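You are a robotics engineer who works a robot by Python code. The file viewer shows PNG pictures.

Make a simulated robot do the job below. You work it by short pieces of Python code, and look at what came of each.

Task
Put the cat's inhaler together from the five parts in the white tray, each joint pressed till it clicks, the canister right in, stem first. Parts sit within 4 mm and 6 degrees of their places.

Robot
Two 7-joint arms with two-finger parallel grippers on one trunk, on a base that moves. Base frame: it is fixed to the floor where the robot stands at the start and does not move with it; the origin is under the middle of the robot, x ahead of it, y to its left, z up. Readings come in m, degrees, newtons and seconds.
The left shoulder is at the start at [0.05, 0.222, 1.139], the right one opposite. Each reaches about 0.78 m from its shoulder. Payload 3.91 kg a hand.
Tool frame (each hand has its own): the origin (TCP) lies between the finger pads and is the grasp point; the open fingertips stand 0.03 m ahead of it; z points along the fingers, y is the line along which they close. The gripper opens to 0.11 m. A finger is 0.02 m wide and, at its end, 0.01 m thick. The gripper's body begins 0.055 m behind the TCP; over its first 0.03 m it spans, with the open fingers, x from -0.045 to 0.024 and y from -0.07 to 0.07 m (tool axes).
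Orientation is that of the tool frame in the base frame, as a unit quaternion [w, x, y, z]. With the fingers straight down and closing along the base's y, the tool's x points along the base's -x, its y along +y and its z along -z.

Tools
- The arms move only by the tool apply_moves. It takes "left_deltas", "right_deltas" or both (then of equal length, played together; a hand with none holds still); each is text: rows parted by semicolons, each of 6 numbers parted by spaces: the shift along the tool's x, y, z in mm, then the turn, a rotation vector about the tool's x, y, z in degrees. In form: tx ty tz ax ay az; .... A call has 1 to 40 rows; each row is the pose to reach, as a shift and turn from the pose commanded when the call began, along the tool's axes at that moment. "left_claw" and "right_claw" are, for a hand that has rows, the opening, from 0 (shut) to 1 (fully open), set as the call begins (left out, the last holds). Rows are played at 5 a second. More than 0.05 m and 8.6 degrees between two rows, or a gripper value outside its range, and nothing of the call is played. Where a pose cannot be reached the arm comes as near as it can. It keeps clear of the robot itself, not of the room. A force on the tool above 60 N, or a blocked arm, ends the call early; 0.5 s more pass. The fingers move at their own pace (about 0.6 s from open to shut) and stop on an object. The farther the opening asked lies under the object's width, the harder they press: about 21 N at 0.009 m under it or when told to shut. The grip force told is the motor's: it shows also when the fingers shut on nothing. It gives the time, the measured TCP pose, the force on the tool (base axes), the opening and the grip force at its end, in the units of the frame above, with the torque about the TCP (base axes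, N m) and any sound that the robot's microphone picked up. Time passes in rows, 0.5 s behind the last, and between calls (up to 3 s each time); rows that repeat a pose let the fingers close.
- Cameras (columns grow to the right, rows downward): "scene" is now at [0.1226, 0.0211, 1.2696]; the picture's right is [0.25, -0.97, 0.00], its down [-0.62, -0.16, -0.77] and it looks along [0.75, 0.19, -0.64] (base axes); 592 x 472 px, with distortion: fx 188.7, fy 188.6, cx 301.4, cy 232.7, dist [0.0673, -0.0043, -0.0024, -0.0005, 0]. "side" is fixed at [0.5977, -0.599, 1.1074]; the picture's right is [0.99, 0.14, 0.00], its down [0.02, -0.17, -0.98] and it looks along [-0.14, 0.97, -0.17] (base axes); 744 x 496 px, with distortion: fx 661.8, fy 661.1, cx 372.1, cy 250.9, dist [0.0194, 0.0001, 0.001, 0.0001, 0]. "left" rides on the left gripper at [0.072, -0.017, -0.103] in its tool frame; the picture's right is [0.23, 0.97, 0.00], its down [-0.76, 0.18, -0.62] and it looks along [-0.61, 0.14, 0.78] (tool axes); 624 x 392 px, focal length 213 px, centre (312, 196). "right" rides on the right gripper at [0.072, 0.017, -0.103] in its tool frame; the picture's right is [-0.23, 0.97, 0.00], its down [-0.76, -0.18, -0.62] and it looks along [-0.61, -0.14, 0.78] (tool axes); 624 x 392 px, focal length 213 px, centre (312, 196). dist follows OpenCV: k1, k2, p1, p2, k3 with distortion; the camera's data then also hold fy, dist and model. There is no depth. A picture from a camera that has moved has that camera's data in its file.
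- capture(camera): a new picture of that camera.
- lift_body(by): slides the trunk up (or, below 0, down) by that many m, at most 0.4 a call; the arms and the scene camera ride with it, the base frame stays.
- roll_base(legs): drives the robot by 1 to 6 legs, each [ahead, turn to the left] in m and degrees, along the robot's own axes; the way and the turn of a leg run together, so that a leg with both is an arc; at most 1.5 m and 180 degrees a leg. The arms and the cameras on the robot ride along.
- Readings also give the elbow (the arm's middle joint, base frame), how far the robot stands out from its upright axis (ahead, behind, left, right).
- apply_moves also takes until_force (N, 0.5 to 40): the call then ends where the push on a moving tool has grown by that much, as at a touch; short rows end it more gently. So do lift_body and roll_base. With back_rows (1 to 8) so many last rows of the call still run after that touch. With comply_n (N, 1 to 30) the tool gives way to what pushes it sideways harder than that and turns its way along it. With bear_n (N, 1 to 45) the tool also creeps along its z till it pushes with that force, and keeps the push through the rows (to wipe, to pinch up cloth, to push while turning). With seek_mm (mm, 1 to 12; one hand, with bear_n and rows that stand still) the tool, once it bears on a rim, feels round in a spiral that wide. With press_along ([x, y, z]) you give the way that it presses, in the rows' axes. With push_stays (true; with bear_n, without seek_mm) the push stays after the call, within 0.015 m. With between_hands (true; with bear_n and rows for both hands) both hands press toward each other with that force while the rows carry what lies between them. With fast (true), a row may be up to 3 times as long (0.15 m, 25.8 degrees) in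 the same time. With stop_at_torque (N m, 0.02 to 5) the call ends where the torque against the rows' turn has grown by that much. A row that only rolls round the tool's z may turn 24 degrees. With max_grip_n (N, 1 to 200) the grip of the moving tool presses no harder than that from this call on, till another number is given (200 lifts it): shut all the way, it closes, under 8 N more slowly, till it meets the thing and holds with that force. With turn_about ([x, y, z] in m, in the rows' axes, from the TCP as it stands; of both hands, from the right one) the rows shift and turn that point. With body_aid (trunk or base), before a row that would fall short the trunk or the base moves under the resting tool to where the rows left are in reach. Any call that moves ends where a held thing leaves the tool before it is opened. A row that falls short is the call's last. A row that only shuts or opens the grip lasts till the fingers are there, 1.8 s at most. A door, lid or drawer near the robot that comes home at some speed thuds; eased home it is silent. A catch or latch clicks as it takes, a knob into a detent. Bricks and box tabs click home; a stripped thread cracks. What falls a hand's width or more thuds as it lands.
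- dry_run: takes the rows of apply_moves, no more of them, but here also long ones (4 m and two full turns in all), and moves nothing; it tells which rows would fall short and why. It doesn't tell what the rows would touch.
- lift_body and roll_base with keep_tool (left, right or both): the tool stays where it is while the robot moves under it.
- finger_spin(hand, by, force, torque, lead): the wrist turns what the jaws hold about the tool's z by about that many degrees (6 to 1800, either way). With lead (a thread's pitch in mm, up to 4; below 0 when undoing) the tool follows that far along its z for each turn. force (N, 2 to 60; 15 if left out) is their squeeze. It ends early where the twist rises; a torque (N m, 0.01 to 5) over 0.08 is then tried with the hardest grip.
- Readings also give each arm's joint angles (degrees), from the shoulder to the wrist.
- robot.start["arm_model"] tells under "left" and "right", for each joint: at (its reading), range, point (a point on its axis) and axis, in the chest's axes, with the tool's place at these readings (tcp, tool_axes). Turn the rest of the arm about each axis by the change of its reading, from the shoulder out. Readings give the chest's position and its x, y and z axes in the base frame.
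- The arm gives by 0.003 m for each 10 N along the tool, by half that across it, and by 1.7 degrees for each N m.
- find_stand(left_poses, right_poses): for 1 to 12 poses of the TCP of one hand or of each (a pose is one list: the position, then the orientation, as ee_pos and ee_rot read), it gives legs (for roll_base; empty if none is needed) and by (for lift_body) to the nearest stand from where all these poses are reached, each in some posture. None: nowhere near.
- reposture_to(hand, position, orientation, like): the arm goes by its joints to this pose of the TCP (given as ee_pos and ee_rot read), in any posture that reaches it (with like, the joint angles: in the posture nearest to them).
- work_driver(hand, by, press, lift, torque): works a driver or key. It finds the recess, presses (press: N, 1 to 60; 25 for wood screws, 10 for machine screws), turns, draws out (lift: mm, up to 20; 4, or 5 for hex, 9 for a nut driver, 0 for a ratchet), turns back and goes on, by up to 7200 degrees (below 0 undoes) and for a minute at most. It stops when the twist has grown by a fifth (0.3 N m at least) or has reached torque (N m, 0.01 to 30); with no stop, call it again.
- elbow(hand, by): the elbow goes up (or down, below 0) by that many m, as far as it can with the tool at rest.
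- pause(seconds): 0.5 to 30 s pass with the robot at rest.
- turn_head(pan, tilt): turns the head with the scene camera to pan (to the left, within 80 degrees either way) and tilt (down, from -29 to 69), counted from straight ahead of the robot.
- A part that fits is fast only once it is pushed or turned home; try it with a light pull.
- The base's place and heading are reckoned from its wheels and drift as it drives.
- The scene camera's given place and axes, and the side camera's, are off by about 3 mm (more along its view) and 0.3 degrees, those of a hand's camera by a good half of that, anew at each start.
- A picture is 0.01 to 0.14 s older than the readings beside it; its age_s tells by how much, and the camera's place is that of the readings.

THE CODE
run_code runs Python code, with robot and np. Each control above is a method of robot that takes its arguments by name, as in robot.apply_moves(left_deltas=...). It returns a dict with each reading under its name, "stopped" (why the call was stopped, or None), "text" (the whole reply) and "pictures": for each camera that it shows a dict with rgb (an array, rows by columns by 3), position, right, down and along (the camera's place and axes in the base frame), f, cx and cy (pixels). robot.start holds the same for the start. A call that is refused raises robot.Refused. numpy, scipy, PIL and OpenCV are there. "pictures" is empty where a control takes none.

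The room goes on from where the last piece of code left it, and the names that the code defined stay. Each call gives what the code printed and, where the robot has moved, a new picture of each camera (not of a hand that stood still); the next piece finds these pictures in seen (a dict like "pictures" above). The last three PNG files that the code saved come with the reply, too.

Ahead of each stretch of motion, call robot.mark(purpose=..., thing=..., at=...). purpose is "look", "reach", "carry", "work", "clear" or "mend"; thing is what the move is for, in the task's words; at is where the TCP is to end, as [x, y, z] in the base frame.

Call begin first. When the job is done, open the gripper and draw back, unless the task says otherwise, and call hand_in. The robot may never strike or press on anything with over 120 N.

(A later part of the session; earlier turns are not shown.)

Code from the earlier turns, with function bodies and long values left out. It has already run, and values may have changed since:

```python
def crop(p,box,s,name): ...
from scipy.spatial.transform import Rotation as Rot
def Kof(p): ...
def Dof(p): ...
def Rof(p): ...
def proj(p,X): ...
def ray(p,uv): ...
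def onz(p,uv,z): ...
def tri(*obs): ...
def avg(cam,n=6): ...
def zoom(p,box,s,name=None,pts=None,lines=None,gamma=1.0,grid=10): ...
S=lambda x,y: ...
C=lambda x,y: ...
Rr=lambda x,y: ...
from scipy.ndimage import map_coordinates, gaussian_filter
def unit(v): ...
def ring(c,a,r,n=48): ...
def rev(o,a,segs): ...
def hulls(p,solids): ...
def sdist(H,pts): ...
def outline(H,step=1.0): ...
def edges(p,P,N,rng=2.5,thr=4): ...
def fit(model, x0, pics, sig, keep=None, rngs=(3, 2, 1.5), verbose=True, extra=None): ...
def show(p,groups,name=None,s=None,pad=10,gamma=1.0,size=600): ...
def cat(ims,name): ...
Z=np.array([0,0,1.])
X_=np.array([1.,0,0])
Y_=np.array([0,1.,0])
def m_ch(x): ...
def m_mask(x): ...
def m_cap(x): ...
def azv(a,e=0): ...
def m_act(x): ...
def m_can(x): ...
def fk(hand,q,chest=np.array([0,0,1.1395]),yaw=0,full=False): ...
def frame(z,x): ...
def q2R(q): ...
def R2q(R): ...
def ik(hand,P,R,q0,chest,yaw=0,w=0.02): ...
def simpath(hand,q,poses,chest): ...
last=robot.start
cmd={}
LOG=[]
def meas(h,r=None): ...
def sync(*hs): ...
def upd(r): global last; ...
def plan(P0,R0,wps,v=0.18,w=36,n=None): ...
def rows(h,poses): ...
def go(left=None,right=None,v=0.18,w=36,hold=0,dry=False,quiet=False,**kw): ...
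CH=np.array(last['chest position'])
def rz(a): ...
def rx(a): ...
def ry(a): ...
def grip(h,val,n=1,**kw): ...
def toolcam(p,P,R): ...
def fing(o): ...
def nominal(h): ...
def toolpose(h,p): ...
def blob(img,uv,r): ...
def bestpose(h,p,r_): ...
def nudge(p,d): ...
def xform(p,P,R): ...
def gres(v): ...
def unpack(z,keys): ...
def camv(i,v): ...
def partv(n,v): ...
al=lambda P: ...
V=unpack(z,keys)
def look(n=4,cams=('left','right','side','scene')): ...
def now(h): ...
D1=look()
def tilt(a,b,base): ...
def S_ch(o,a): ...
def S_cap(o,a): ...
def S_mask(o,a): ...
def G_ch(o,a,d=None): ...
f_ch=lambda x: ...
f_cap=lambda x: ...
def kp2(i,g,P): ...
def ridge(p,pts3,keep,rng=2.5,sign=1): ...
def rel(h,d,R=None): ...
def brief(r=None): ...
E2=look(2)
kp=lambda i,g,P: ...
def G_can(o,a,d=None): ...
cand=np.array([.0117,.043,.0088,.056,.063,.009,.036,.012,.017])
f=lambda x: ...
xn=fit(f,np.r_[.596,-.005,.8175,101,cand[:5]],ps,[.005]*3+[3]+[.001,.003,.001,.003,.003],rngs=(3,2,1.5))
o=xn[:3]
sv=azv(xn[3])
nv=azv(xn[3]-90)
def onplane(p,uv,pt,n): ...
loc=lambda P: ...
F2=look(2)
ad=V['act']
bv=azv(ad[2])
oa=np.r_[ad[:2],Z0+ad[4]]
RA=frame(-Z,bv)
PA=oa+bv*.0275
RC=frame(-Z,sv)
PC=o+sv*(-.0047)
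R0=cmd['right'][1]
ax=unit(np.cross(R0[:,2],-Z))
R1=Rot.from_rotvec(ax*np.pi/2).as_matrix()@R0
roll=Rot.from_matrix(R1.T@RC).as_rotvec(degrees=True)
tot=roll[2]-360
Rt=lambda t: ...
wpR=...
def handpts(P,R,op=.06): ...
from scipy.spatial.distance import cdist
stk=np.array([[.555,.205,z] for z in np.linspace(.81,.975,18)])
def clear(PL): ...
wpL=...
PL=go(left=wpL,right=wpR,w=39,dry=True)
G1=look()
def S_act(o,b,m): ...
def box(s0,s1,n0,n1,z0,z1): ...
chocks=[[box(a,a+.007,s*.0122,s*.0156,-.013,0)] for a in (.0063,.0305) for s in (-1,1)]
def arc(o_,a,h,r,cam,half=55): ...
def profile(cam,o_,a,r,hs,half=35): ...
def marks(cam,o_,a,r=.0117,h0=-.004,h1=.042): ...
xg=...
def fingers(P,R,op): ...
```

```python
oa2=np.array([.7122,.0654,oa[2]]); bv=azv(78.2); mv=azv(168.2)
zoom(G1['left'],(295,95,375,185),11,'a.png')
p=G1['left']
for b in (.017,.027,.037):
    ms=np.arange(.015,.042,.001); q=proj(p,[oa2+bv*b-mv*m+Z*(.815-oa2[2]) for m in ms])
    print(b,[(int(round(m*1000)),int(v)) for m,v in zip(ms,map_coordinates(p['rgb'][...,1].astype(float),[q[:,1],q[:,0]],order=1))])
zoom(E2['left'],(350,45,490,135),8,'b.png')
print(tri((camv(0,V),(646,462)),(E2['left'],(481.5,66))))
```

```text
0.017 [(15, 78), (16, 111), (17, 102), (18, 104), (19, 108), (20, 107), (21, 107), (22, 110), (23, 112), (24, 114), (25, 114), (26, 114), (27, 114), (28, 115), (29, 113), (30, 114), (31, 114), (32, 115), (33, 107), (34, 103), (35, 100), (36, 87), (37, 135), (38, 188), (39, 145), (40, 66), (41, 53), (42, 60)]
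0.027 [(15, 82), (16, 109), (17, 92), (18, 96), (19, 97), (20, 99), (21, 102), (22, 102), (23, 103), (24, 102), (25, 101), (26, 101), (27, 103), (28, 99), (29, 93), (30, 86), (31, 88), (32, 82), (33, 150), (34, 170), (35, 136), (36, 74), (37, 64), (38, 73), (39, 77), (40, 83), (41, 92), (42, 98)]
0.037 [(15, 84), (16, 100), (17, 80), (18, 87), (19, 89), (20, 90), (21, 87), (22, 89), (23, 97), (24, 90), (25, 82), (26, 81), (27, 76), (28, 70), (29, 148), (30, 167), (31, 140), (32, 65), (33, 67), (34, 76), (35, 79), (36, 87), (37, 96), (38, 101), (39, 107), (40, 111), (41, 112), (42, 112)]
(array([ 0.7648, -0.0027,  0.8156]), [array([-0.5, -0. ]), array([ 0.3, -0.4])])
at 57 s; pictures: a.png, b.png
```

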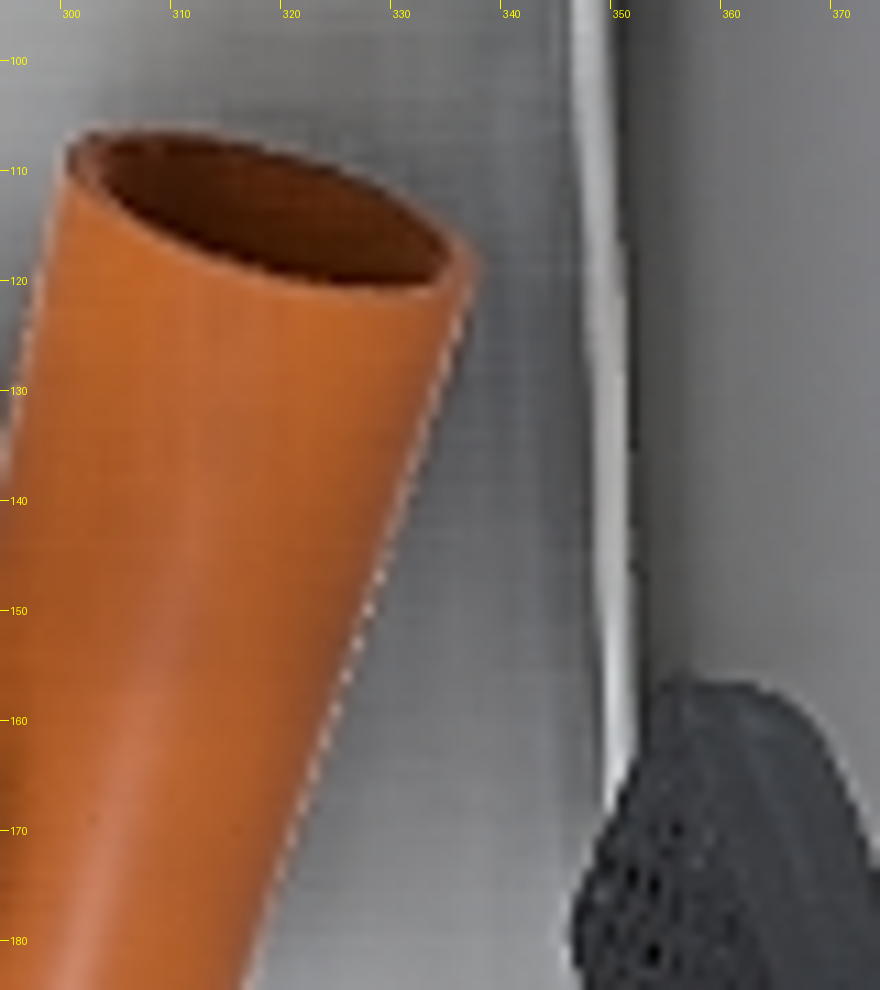

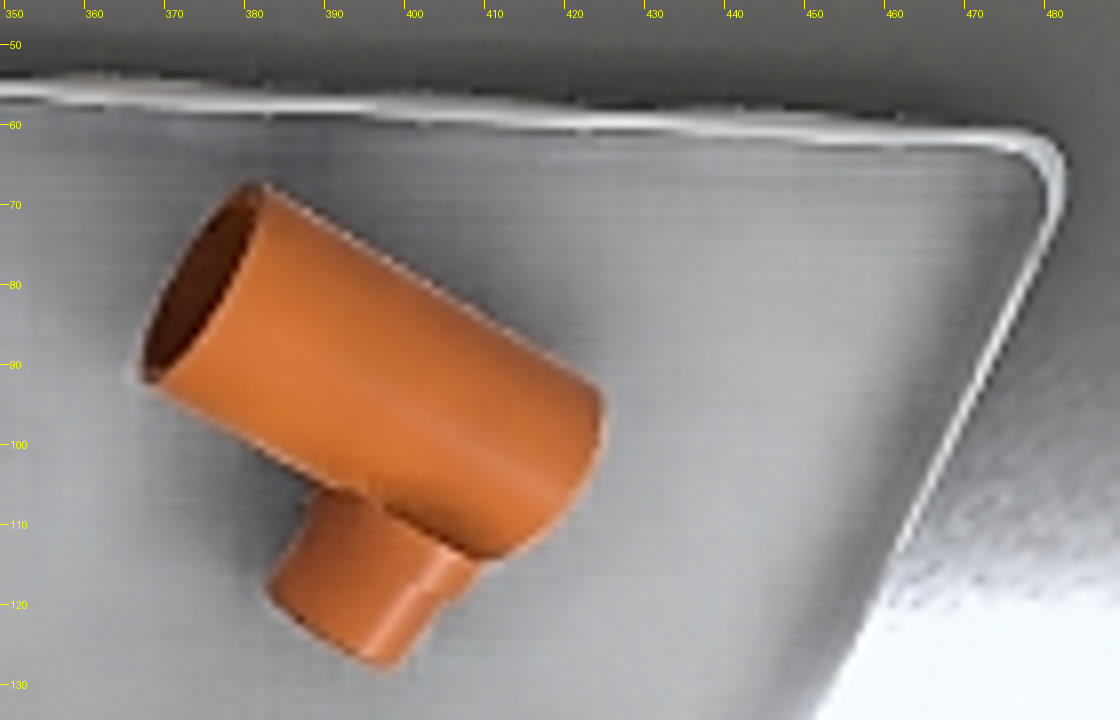

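```python
cmd['right']=G1['Tright']; cmd['left']=G1['Tleft']
RA=frame(-Z,bv); PA=oa2+bv*.0268+mv*.0005; PA[2]=.840
PC=o-sv*.0058-nv*.001; PC[2]=.839
r=go(left=[(PA+[0,0,.025],RA),(PA,RA)],right=[(PC+[0,0,.02],RC),(PC,RC)],v=.025,left_claw=.035/.11,until_force=4)
G2=look()
print('L',((G2['Tleft'][0]-PA)*1000).round(1),'R',loc(G2['Tright'][0]+G2['Tright'][1]@[.0098,0,.021]),marks(G2['right'],o,sv))
cat([zoom(G2['right'],(255,70,365,200),7),zoom(G2['left'],(255,105,365,225),7)],'a.png')
cat([zoom(G2['scene'],(312,268,352,305),22,grid=5,lines=[np.array([o+sv*s_-nv*.0156+Z*z_ for z_ in (-.013,.03)]) for s_ in (0,.005,.012)]),zoom(G2['side'],(420,400,500,480),10)],'b.png')
```

```text
time_s: 60.8
left_ee_pos: [0.7175, 0.0917, 0.8398]
left_ee_rot: [0.003, 0.776, 0.631, 0.0]
left_contact_force: [1.1, -0.5, -0.3]
left_moment: [0.0, 0.01, -0.02]
left_opening: 0.0348
left_finger_force: 0.1
left_joint angles: [80.9, 13.3, -95.9, 55.9, -92.9, 78.2, 121.6]
left_elbow: [0.4956, 0.2702, 1.0879]
right_ee_pos: [0.5998, -0.0085, 0.838]
right_ee_rot: [0.001, 0.634, 0.773, 0.001]
right_contact_force: [-0.1, 0.2, -0.5]
right_moment: [-0.01, 0.01, 0.02]
right_opening: 0.0397
right_finger_force: 0.1
right_joint angles: [69.2, 13.9, -83.2, 85.4, -110.4, 89.9, -30.9]
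right_elbow: [0.4844, -0.2722, 1.0364]
left joints allow a turn about the tool's z of: [290.0, -50.0]
right joints allow a turn about the tool's z of: [220.0, -140.0]
trunk travel left (down, up): [-0.381, 0.102]
robot x, y, heading: [0.1564, 0.0037, -0.2]
stands out: [0.619, 0.293, 0.337, 0.335]
chest position: [0.1582, 0.0005, 1.1378]
chest axes: [[1.0, 0.0009, 0.0], [-0.0009, 1.0, 0.0], [0.0, 0.0, 1.0]]
head pan, tilt: [14.3, 39.5]
left meas-aim mm [ 0.3 -0.  -0.2] deg [-0.27 -0.22  0.03] stopped None
right meas-aim mm [ 1.7  0.5 -1. ] deg [ 0.02 -0.16  0.39] stopped None
L [0.2 0.6 0.5] R [ 3.7  0.3 -0.6] [(np.float64(-0.2), np.float64(-0.8)), (np.float64(7.9), np.float64(3.9)), (np.float64(11.3), np.float64(-5.3)), (np.float64(15.7), np.float64(6.0)), (np.float64(35.9), np.float64(-4.5))]
at 61 s; pictures: scene, right, left, side, a.png, b.png
```

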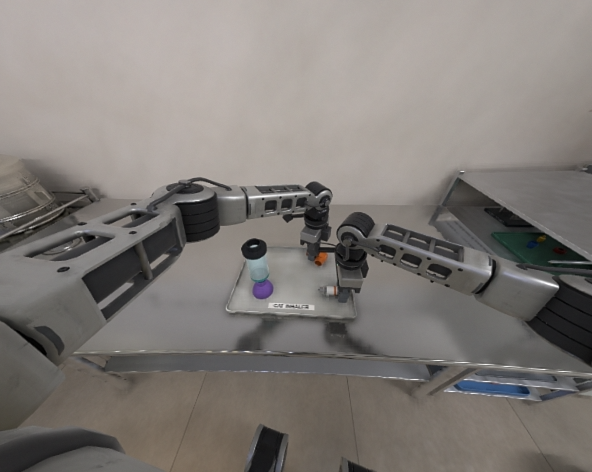

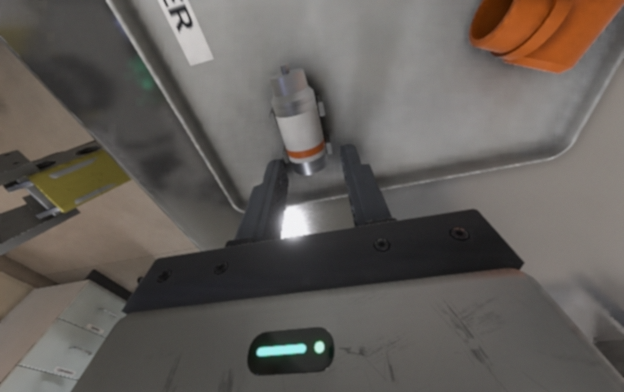

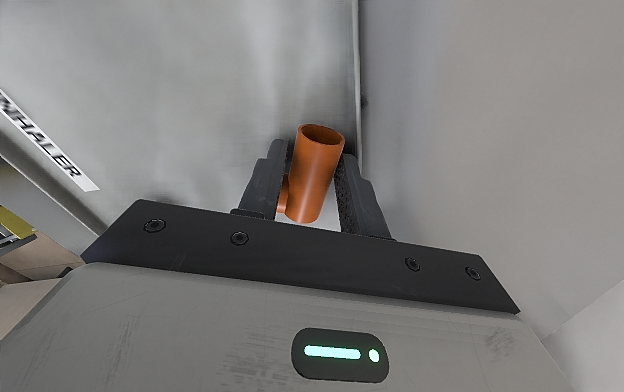

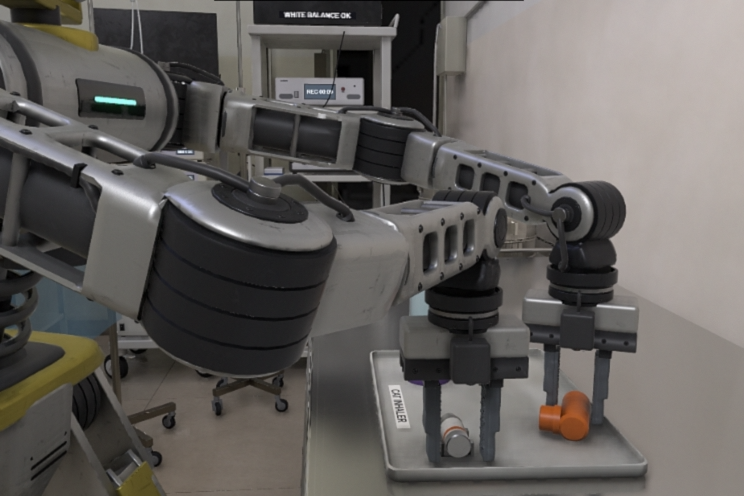

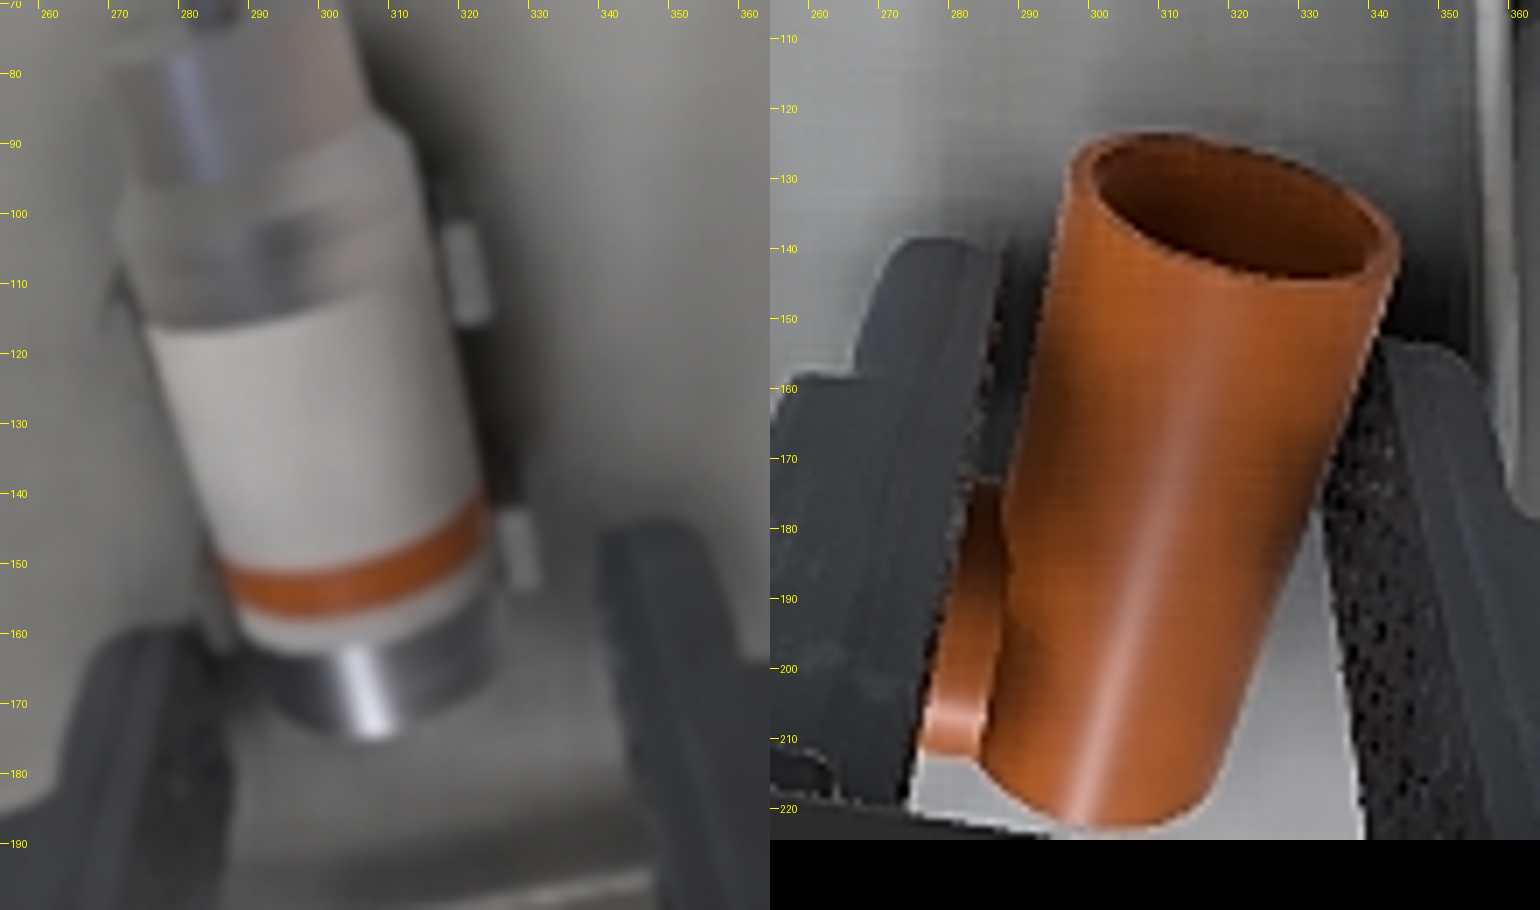

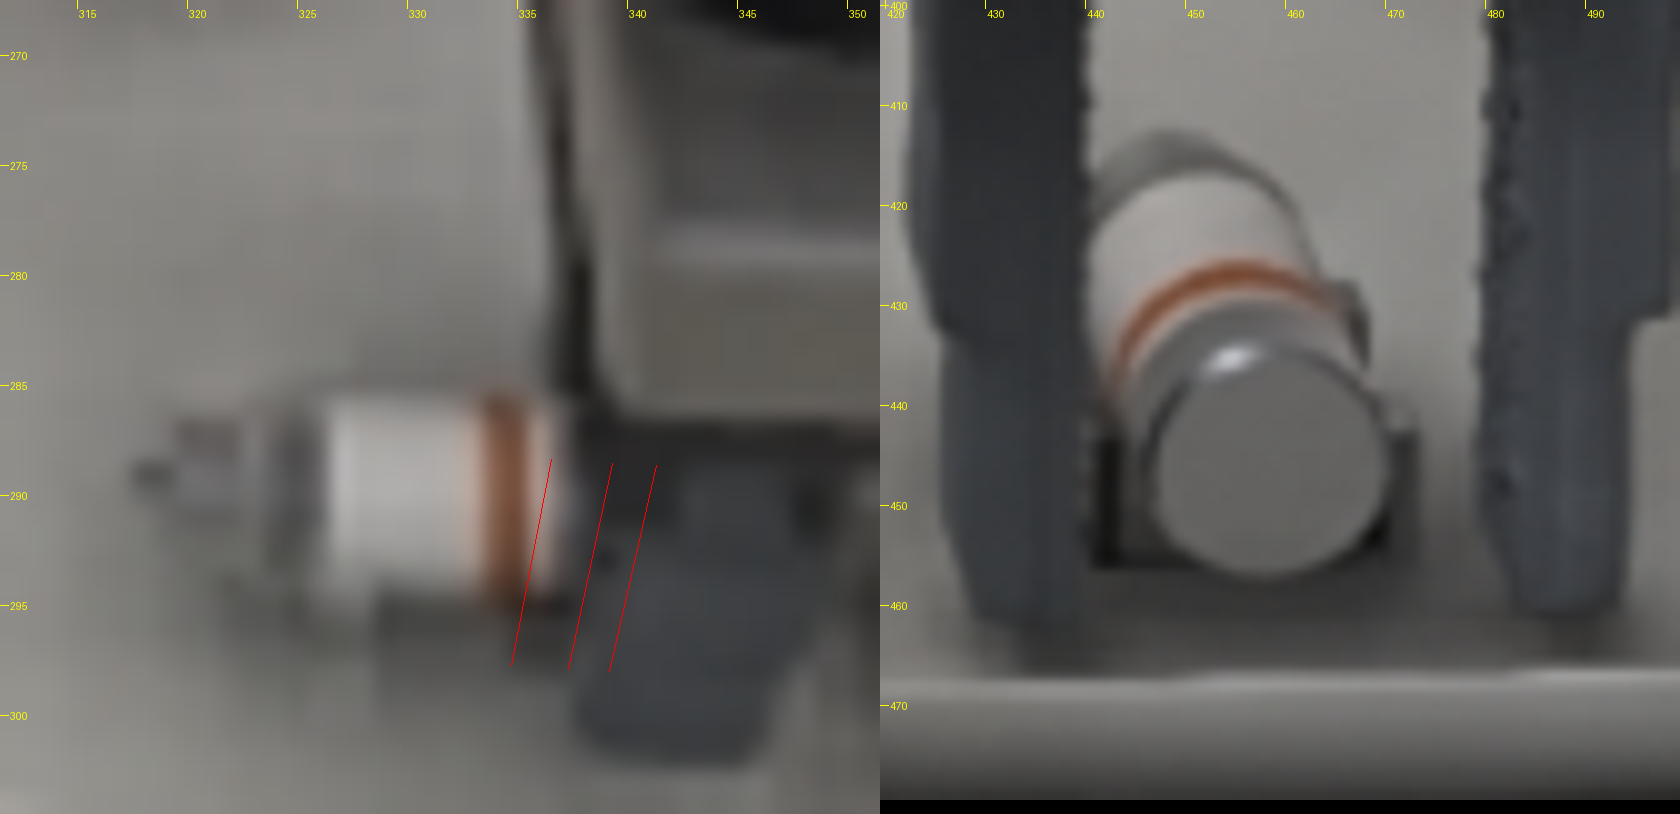

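```python
t=G2['tright']
for uv in [(327.2,154.2),(331.6,153.2),(286.8,163),(325,142.5),(329.3,142)]: print(uv,(onz(t,uv,.0205)*1000).round(1))
f_can=lambda x:G_can(x[:3],unit([1,np.radians(x[3]),np.radians(x[4])]))[:1]
xt=fit(f_can,[.0045,-.0015,.0205,0,0],[t],[.005,.005,.0007,2,.2],rngs=(2,1.5)); print(marks(t,xt[:3],X_))
f_act=lambda x:[S_act(x[:3],Rot.from_rotvec(x[3:],degrees=True).apply(X_),Rot.from_rotvec(x[3:],degrees=True).apply(-Y_))]
xu=fit(f_act,[-.027,0,.021,0,0,0],[G2['tleft']],[.005,.005,.0007,.2,.2,2],keep=lambda i,g,P:P[:,0]>287)
cat([show(t,f_can(xt),size=700),show(G2['tleft'],f_act(xu),size=700)],'a.png')
```

```text
(327.2, 154.2) [10.1 11.9 20.5]
(331.6, 153.2) [10.2 14.8 20.5]
(286.8, 163) [  9.8 -15.2  20.5]
(325, 142.5) [18.3 12.  20.5]
(329.3, 142) [18.  14.7 20.5]
fit [ 0.0042 -0.001   0.021   0.5279 -0.1095] [(0, 0, 201, 0.27)]
[(np.float64(1.2), np.float64(-0.9)), (np.float64(9.8), np.float64(3.5)), (np.float64(13.0), np.float64(-5.1)), (np.float64(17.3), np.float64(5.8)), (np.float64(37.5), np.float64(-4.5))]
fit [-0.0265  0.0002  0.0192  0.0001 -0.0223  0.4909] [(0, 0, 202, 0.23)]
at 61 s; pictures: a.png
```

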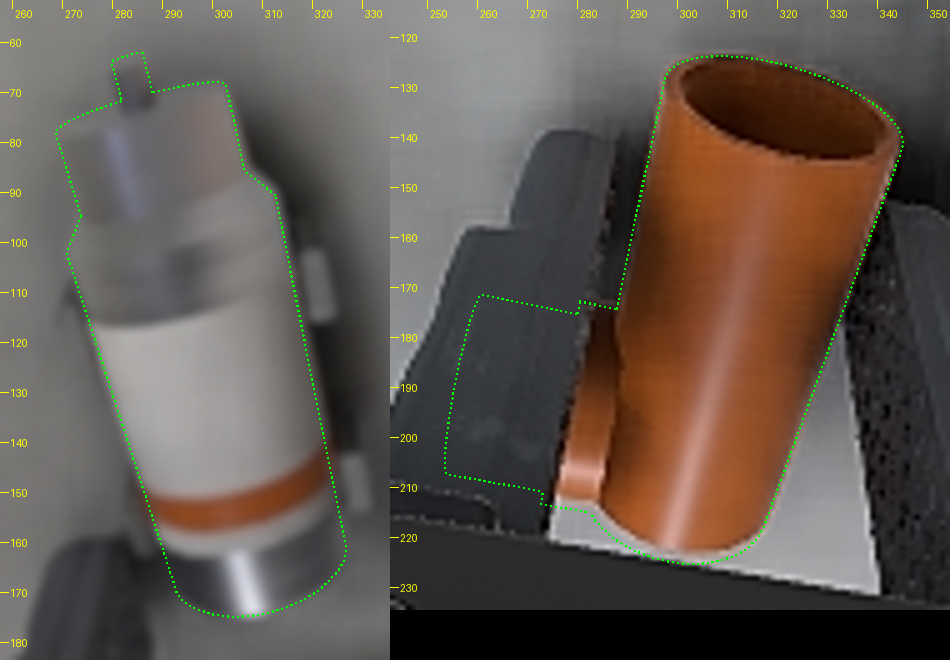

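```python
r=upd(robot.apply_moves(left_deltas='0 0 0 0 0 0; 0 0 0 0 0 0',right_deltas='0 -0.6 0 0 0 0; 0 -0.6 0 0 0 0',left_claw=0,right_claw=0)); brief()
cmd['right']=(cmd['right'][0]+cmd['right'][1]@[0,-.0006,0],cmd['right'][1])
G3=look()
cat([zoom(G3['right'],(255,55,365,200),6),zoom(G3['left'],(255,105,365,235),6)],'a.png')
```

```text
time_s: 61.6
left_ee_pos: [0.7175, 0.0917, 0.8398]
left_contact_force: [0.3, 0.8, 0.7]
left_moment: [0.01, 0.01, 0.02]
left_opening: 0.0282
left_finger_force: 21.0
right_ee_pos: [0.5999, -0.0084, 0.838]
right_contact_force: [0.6, 0.4, -0.2]
right_moment: [-0.02, -0.02, -0.03]
right_opening: 0.0221
right_finger_force: 20.9
at 62 s; pictures: scene, right, left, side, a.png
```

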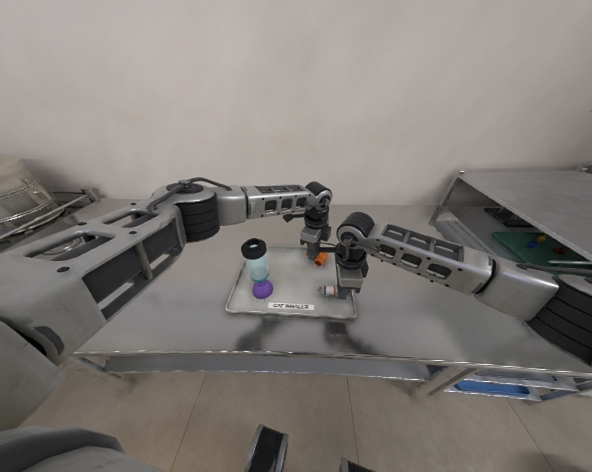

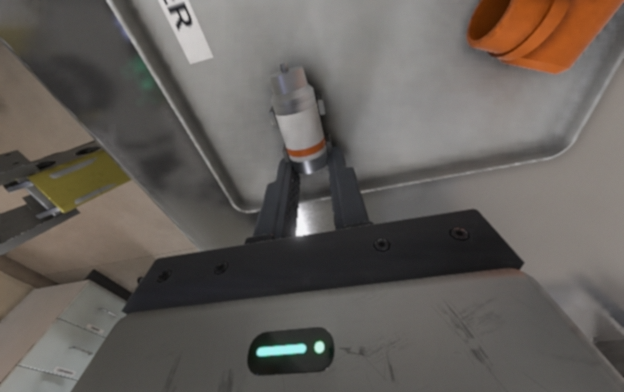

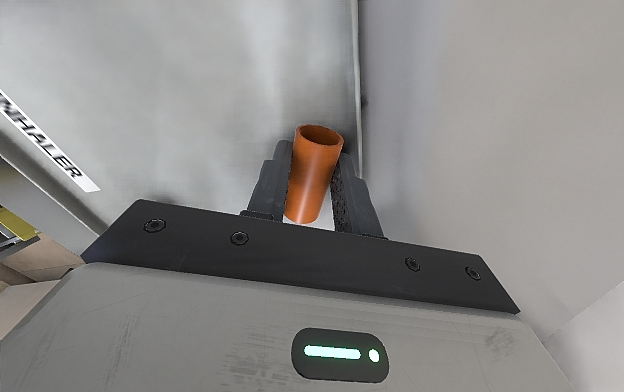

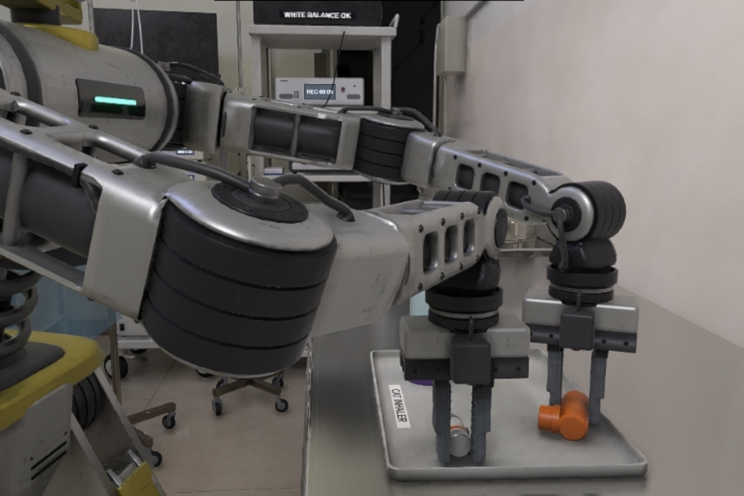

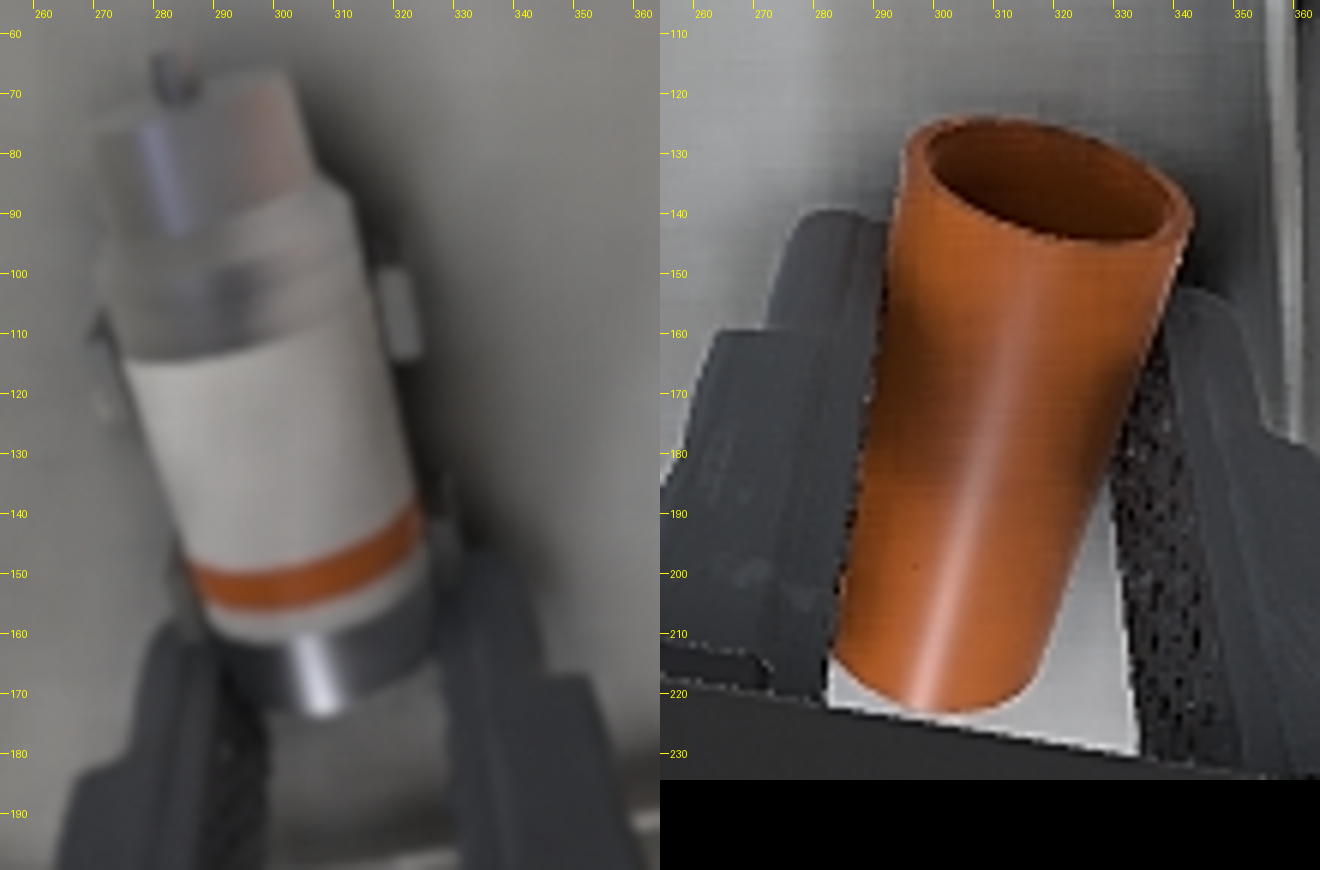

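```python
M=np.array([.60,-.01,1.0])
RLm=frame(azv(-90,-32),X_); RRm=frame(azv(90,-32),-X_)
PLm=M-RLm@[.023,0,.020]; PRm=M+[.016,0,0]-RRm@[.0655,0,.0205]
robot.mark(purpose='carry',thing='canister, stem first, to the actuator',at=PRm.tolist())
r=go(left=[rel('left',[-.002,0,.03])],right=[rel('right',[0,0,.025])],v=.04,quiet=True); brief()
G4=look()
xt=fit(f_can,xt+[.001,0,0,0,0],[G4['tright']],[.005,.005,.0007,2,3],rngs=(3,2,1.5))
cat([show(G4['tright'],f_can(xt),size=700),zoom(G4['side'],(420,360,620,470),5)],'a.png')
```

```text
left meas-aim mm [1.2 1.4 0.1] deg [-0.18 -0.14 -0.54] stopped stopped in row 7 (right hand): the held thing left the tool; the commanded pose is now the measured one
right meas-aim mm [ 0.8 -0.5 -0.3] deg [ 0.18 -0.15  0.39] stopped stopped in row 7 (right hand): the held thing left the tool; the commanded pose is now the measured one
time_s: 63.3
left_ee_pos: [0.7164, 0.0931, 0.8701]
left_contact_force: [0.3, 0.3, 0.3]
left_moment: [0.02, 0.0, 0.02]
left_opening: 0.0282
left_finger_force: 21.8
right_ee_pos: [0.5983, -0.0096, 0.8637]
right_contact_force: [-0.7, 0.9, -0.2]
right_moment: [-0.02, -0.02, -0.01]
right_opening: 0.0
right_finger_force: 16.5
stopped in row 7 (right hand): the held thing left the tool; the commanded pose is now the measured one
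fit [ 0.0051  0.0006  0.0203  0.7192 -1.816 ] [(0, 0, 161, 0.44)]
at 63 s; pictures: scene, right, left, side, a.png
```

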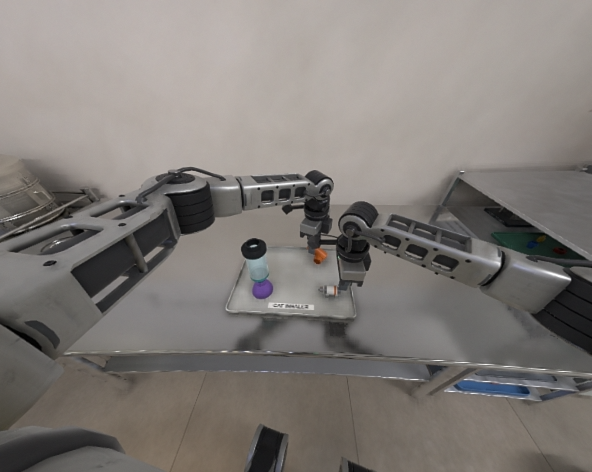

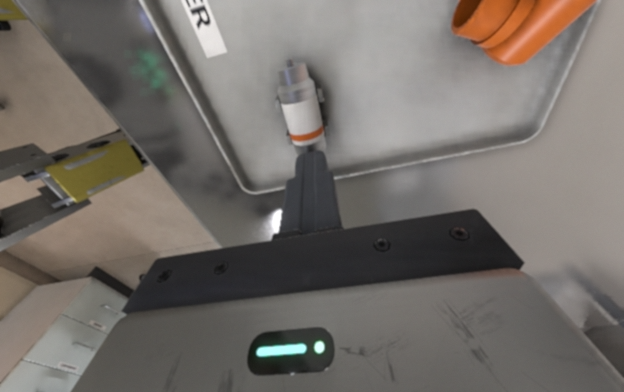

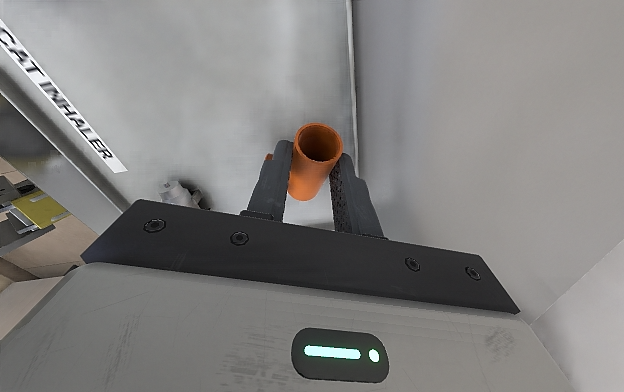

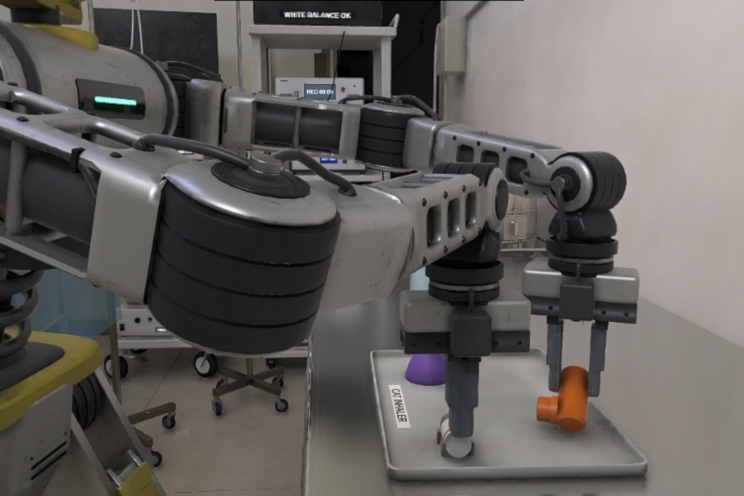

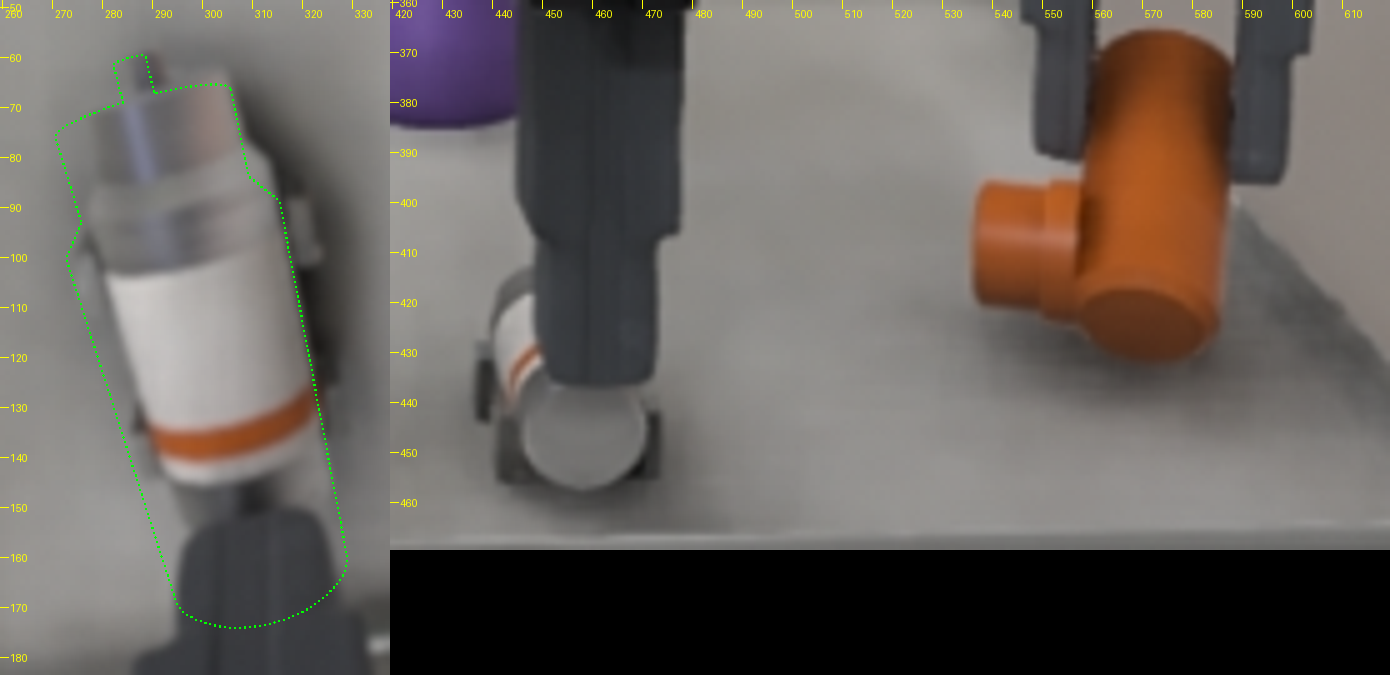

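```python
G5=look()
PLt,RLt=G5['Tleft']
def intool(p,T): return toolcam(p,*T)
ps=[G5['tleft'],intool(G5['side'],G5['Tleft']),intool(G5['right'],G5['Tleft'])]
kp=lambda i,g,P:[(P[:,1]<140)|((P[:,1]>185)&(P[:,0]>290)),(P[:,1]>394)|(P[:,1]<371),P[:,1]>0][i]
xu=fit(f_act,[-.024,0,.033,0,27,0],ps,[.005,.002,.005,3,10,3],keep=kp,rngs=(5,4,3,2,1.5))
low=min((PLt+s@RLt.T)[:,2].min() for s in f_act(xu)[0]); print('lowest',low)
cat([show(p,f_act(xu),size=600) for p in ps],'a.png')
print(marks(G5['right'],o,sv),marks(G5['scene'],o,sv),marks(G1['scene'],o,sv))
cat([zoom(G4['side'],(525,355,610,445),7),zoom(G5['side'],(525,355,610,445),7)],'b.png')
cat([zoom(G1['side'],(425,405,485,465),10),zoom(G3['side'],(425,405,495,465),10),zoom(G5['side'],(425,405,485,465),10)],'c.png')
print(robot.capture(camera='side')['text'])
```

```text
fit [-0.0231 -0.0007  0.0336 15.2289 29.4659 -4.5285] [(0, 0, 80, 0.57), (1, 0, 89, 0.4), (2, 0, 80, 0.68)]
lowest 0.8179116703242856
[(np.float64(8.0), np.float64(2.1)), (np.float64(11.0), np.float64(-4.5)), (np.float64(15.2), np.float64(5.6)), (np.float64(35.4), np.float64(-3.0))] [(np.float64(8.6), np.float64(1.6)), (np.float64(11.9), np.float64(-2.9)), (np.float64(17.3), np.float64(2.7)), (np.float64(36.0), np.float64(-2.7))] [(np.float64(8.5), np.float64(1.7)), (np.float64(11.2), np.float64(-3.1)), (np.float64(17.1), np.float64(2.7)), (np.float64(35.0), np.float64(-2.9))]
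taken
at 63 s; pictures: a.png, b.png, c.png
```

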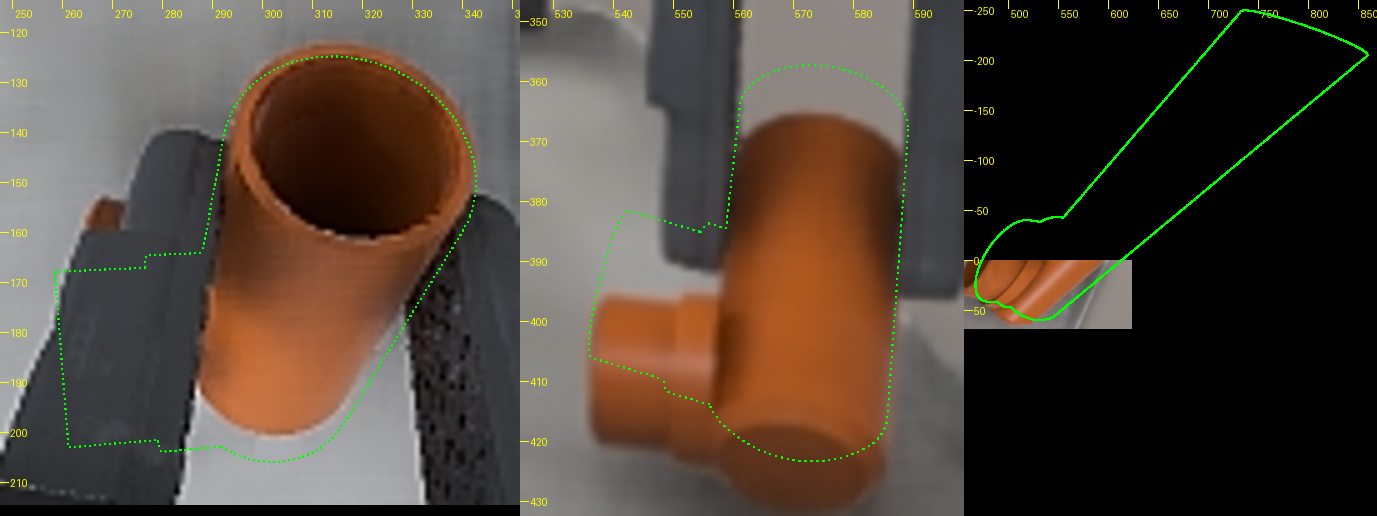

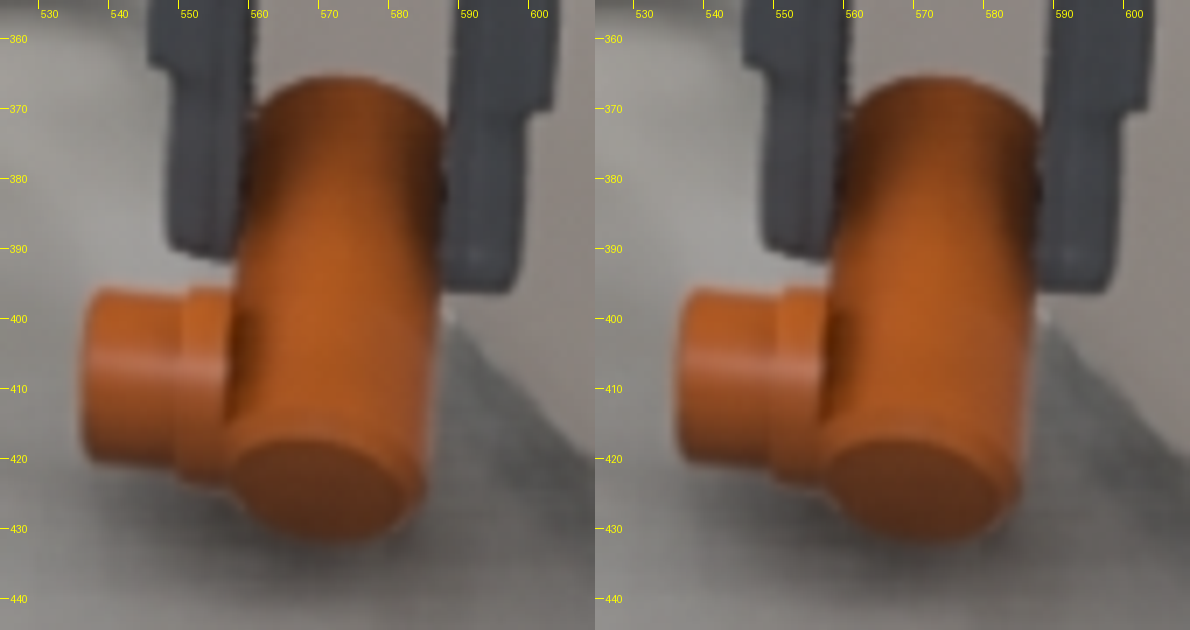

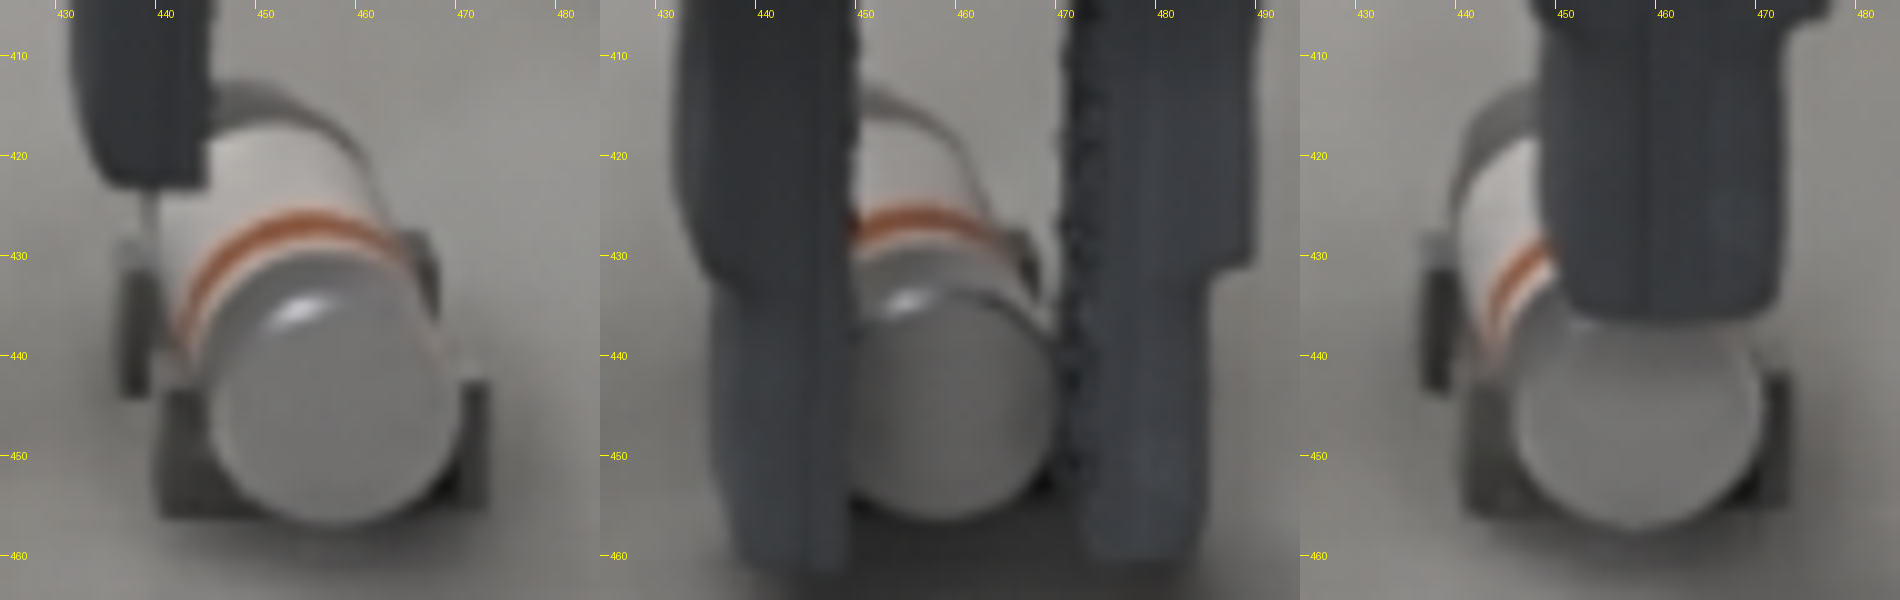

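```python
def orange(p):
    a=p['rgb'].astype(float); return (a[...,0]>1.35*a[...,1])&(a[...,0]>1.8*a[...,2])&(a[...,0]>25)
best=None
for x0 in ([-.024,0,.040,0,22,0],[-.020,0,.042,0,28,0],[-.022,0,.041,0,25,0]):
    xu=fit(f_act,x0,ps[:2],[.005,.002,.005,3,10,3],keep=kp,rngs=(5,4,3,2,1.5))
low=min((PLt+s@RLt.T)[:,2].min() for s in f_act(xu)[0]); print('lowest',low,'origin',PLt+RLt@xu[:3],oa2)
cat([show(p,f_act(xu),size=700) for p in ps[:2]],'a.png')
cat([zoom(G3['right'],(440,0,624,90),5),zoom(G5['right'],(440,0,624,90),5)],'b.png')
cat([zoom(G3['scene'],(230,225,365,325),7),zoom(G5['scene'],(230,225,365,325),7)],'c.png')
print(LOG[-1]['text'])
```

```text
fit [-0.0251 -0.0006  0.0419 -3.4605 31.0141  2.6125] [(0, 0, 92, 0.4), (1, 0, 164, 0.35)]
fit [-0.0251 -0.0006  0.0419 -3.3125 31.0288  2.5268] [(0, 0, 91, 0.39), (1, 0, 164, 0.34)]
fit [-0.0251 -0.0007  0.0419 -3.3943 30.9846  2.6582] [(0, 0, 93, 0.39), (1, 0, 163, 0.33)]
lowest 0.809475153717291 origin [0.7099 0.068  0.8286] [0.7122 0.0654 0.8193]
time_s: 63.3
left_ee_pos: [0.7164, 0.0931, 0.8701]
left_ee_rot: [0.002, 0.779, 0.627, 0.0]
left_contact_force: [0.3, 0.3, 0.3]
left_moment: [0.02, 0.0, 0.02]
left_opening: 0.0282
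left_finger_force: 21.8
left_joint angles: [83.8, 14.7, -94.9, 59.0, -91.8, 81.1, 122.5]
left_elbow: [0.5003, 0.28, 1.1021]
right_ee_pos: [0.5983, -0.0096, 0.8637]
right_ee_rot: [0.0, 0.634, 0.773, 0.002]
right_contact_force: [-0.7, 0.9, -0.2]
right_moment: [-0.02, -0.02, -0.01]
right_opening: 0.0
right_finger_force: 16.5
right_joint angles: [71.3, 14.3, -81.7, 87.1, -108.4, 92.4, -30.1]
right_elbow: [0.4885, -0.2764, 1.0479]
left joints allow a turn about the tool's z of: [290.0, -50.0]
right joints allow a turn about the tool's z of: [210.0, -140.0]
trunk travel left (down, up): [-0.38, 0.103]
robot x, y, heading: [0.1564, 0.0037, -0.2]
stands out: [0.617, 0.293, 0.344, 0.337]
chest position: [0.1582, 0.0005, 1.1378]
chest axes: [[1.0, 0.0009, 0.0], [-0.0009, 1.0, 0.0], [0.0, 0.0, 1.0]]
head pan, tilt: [14.3, 39.5]
stopped in row 7 (right hand): the held thing left the tool; the commanded pose is now the measured one
at 63 s; pictures: a.png, b.png, c.png
```

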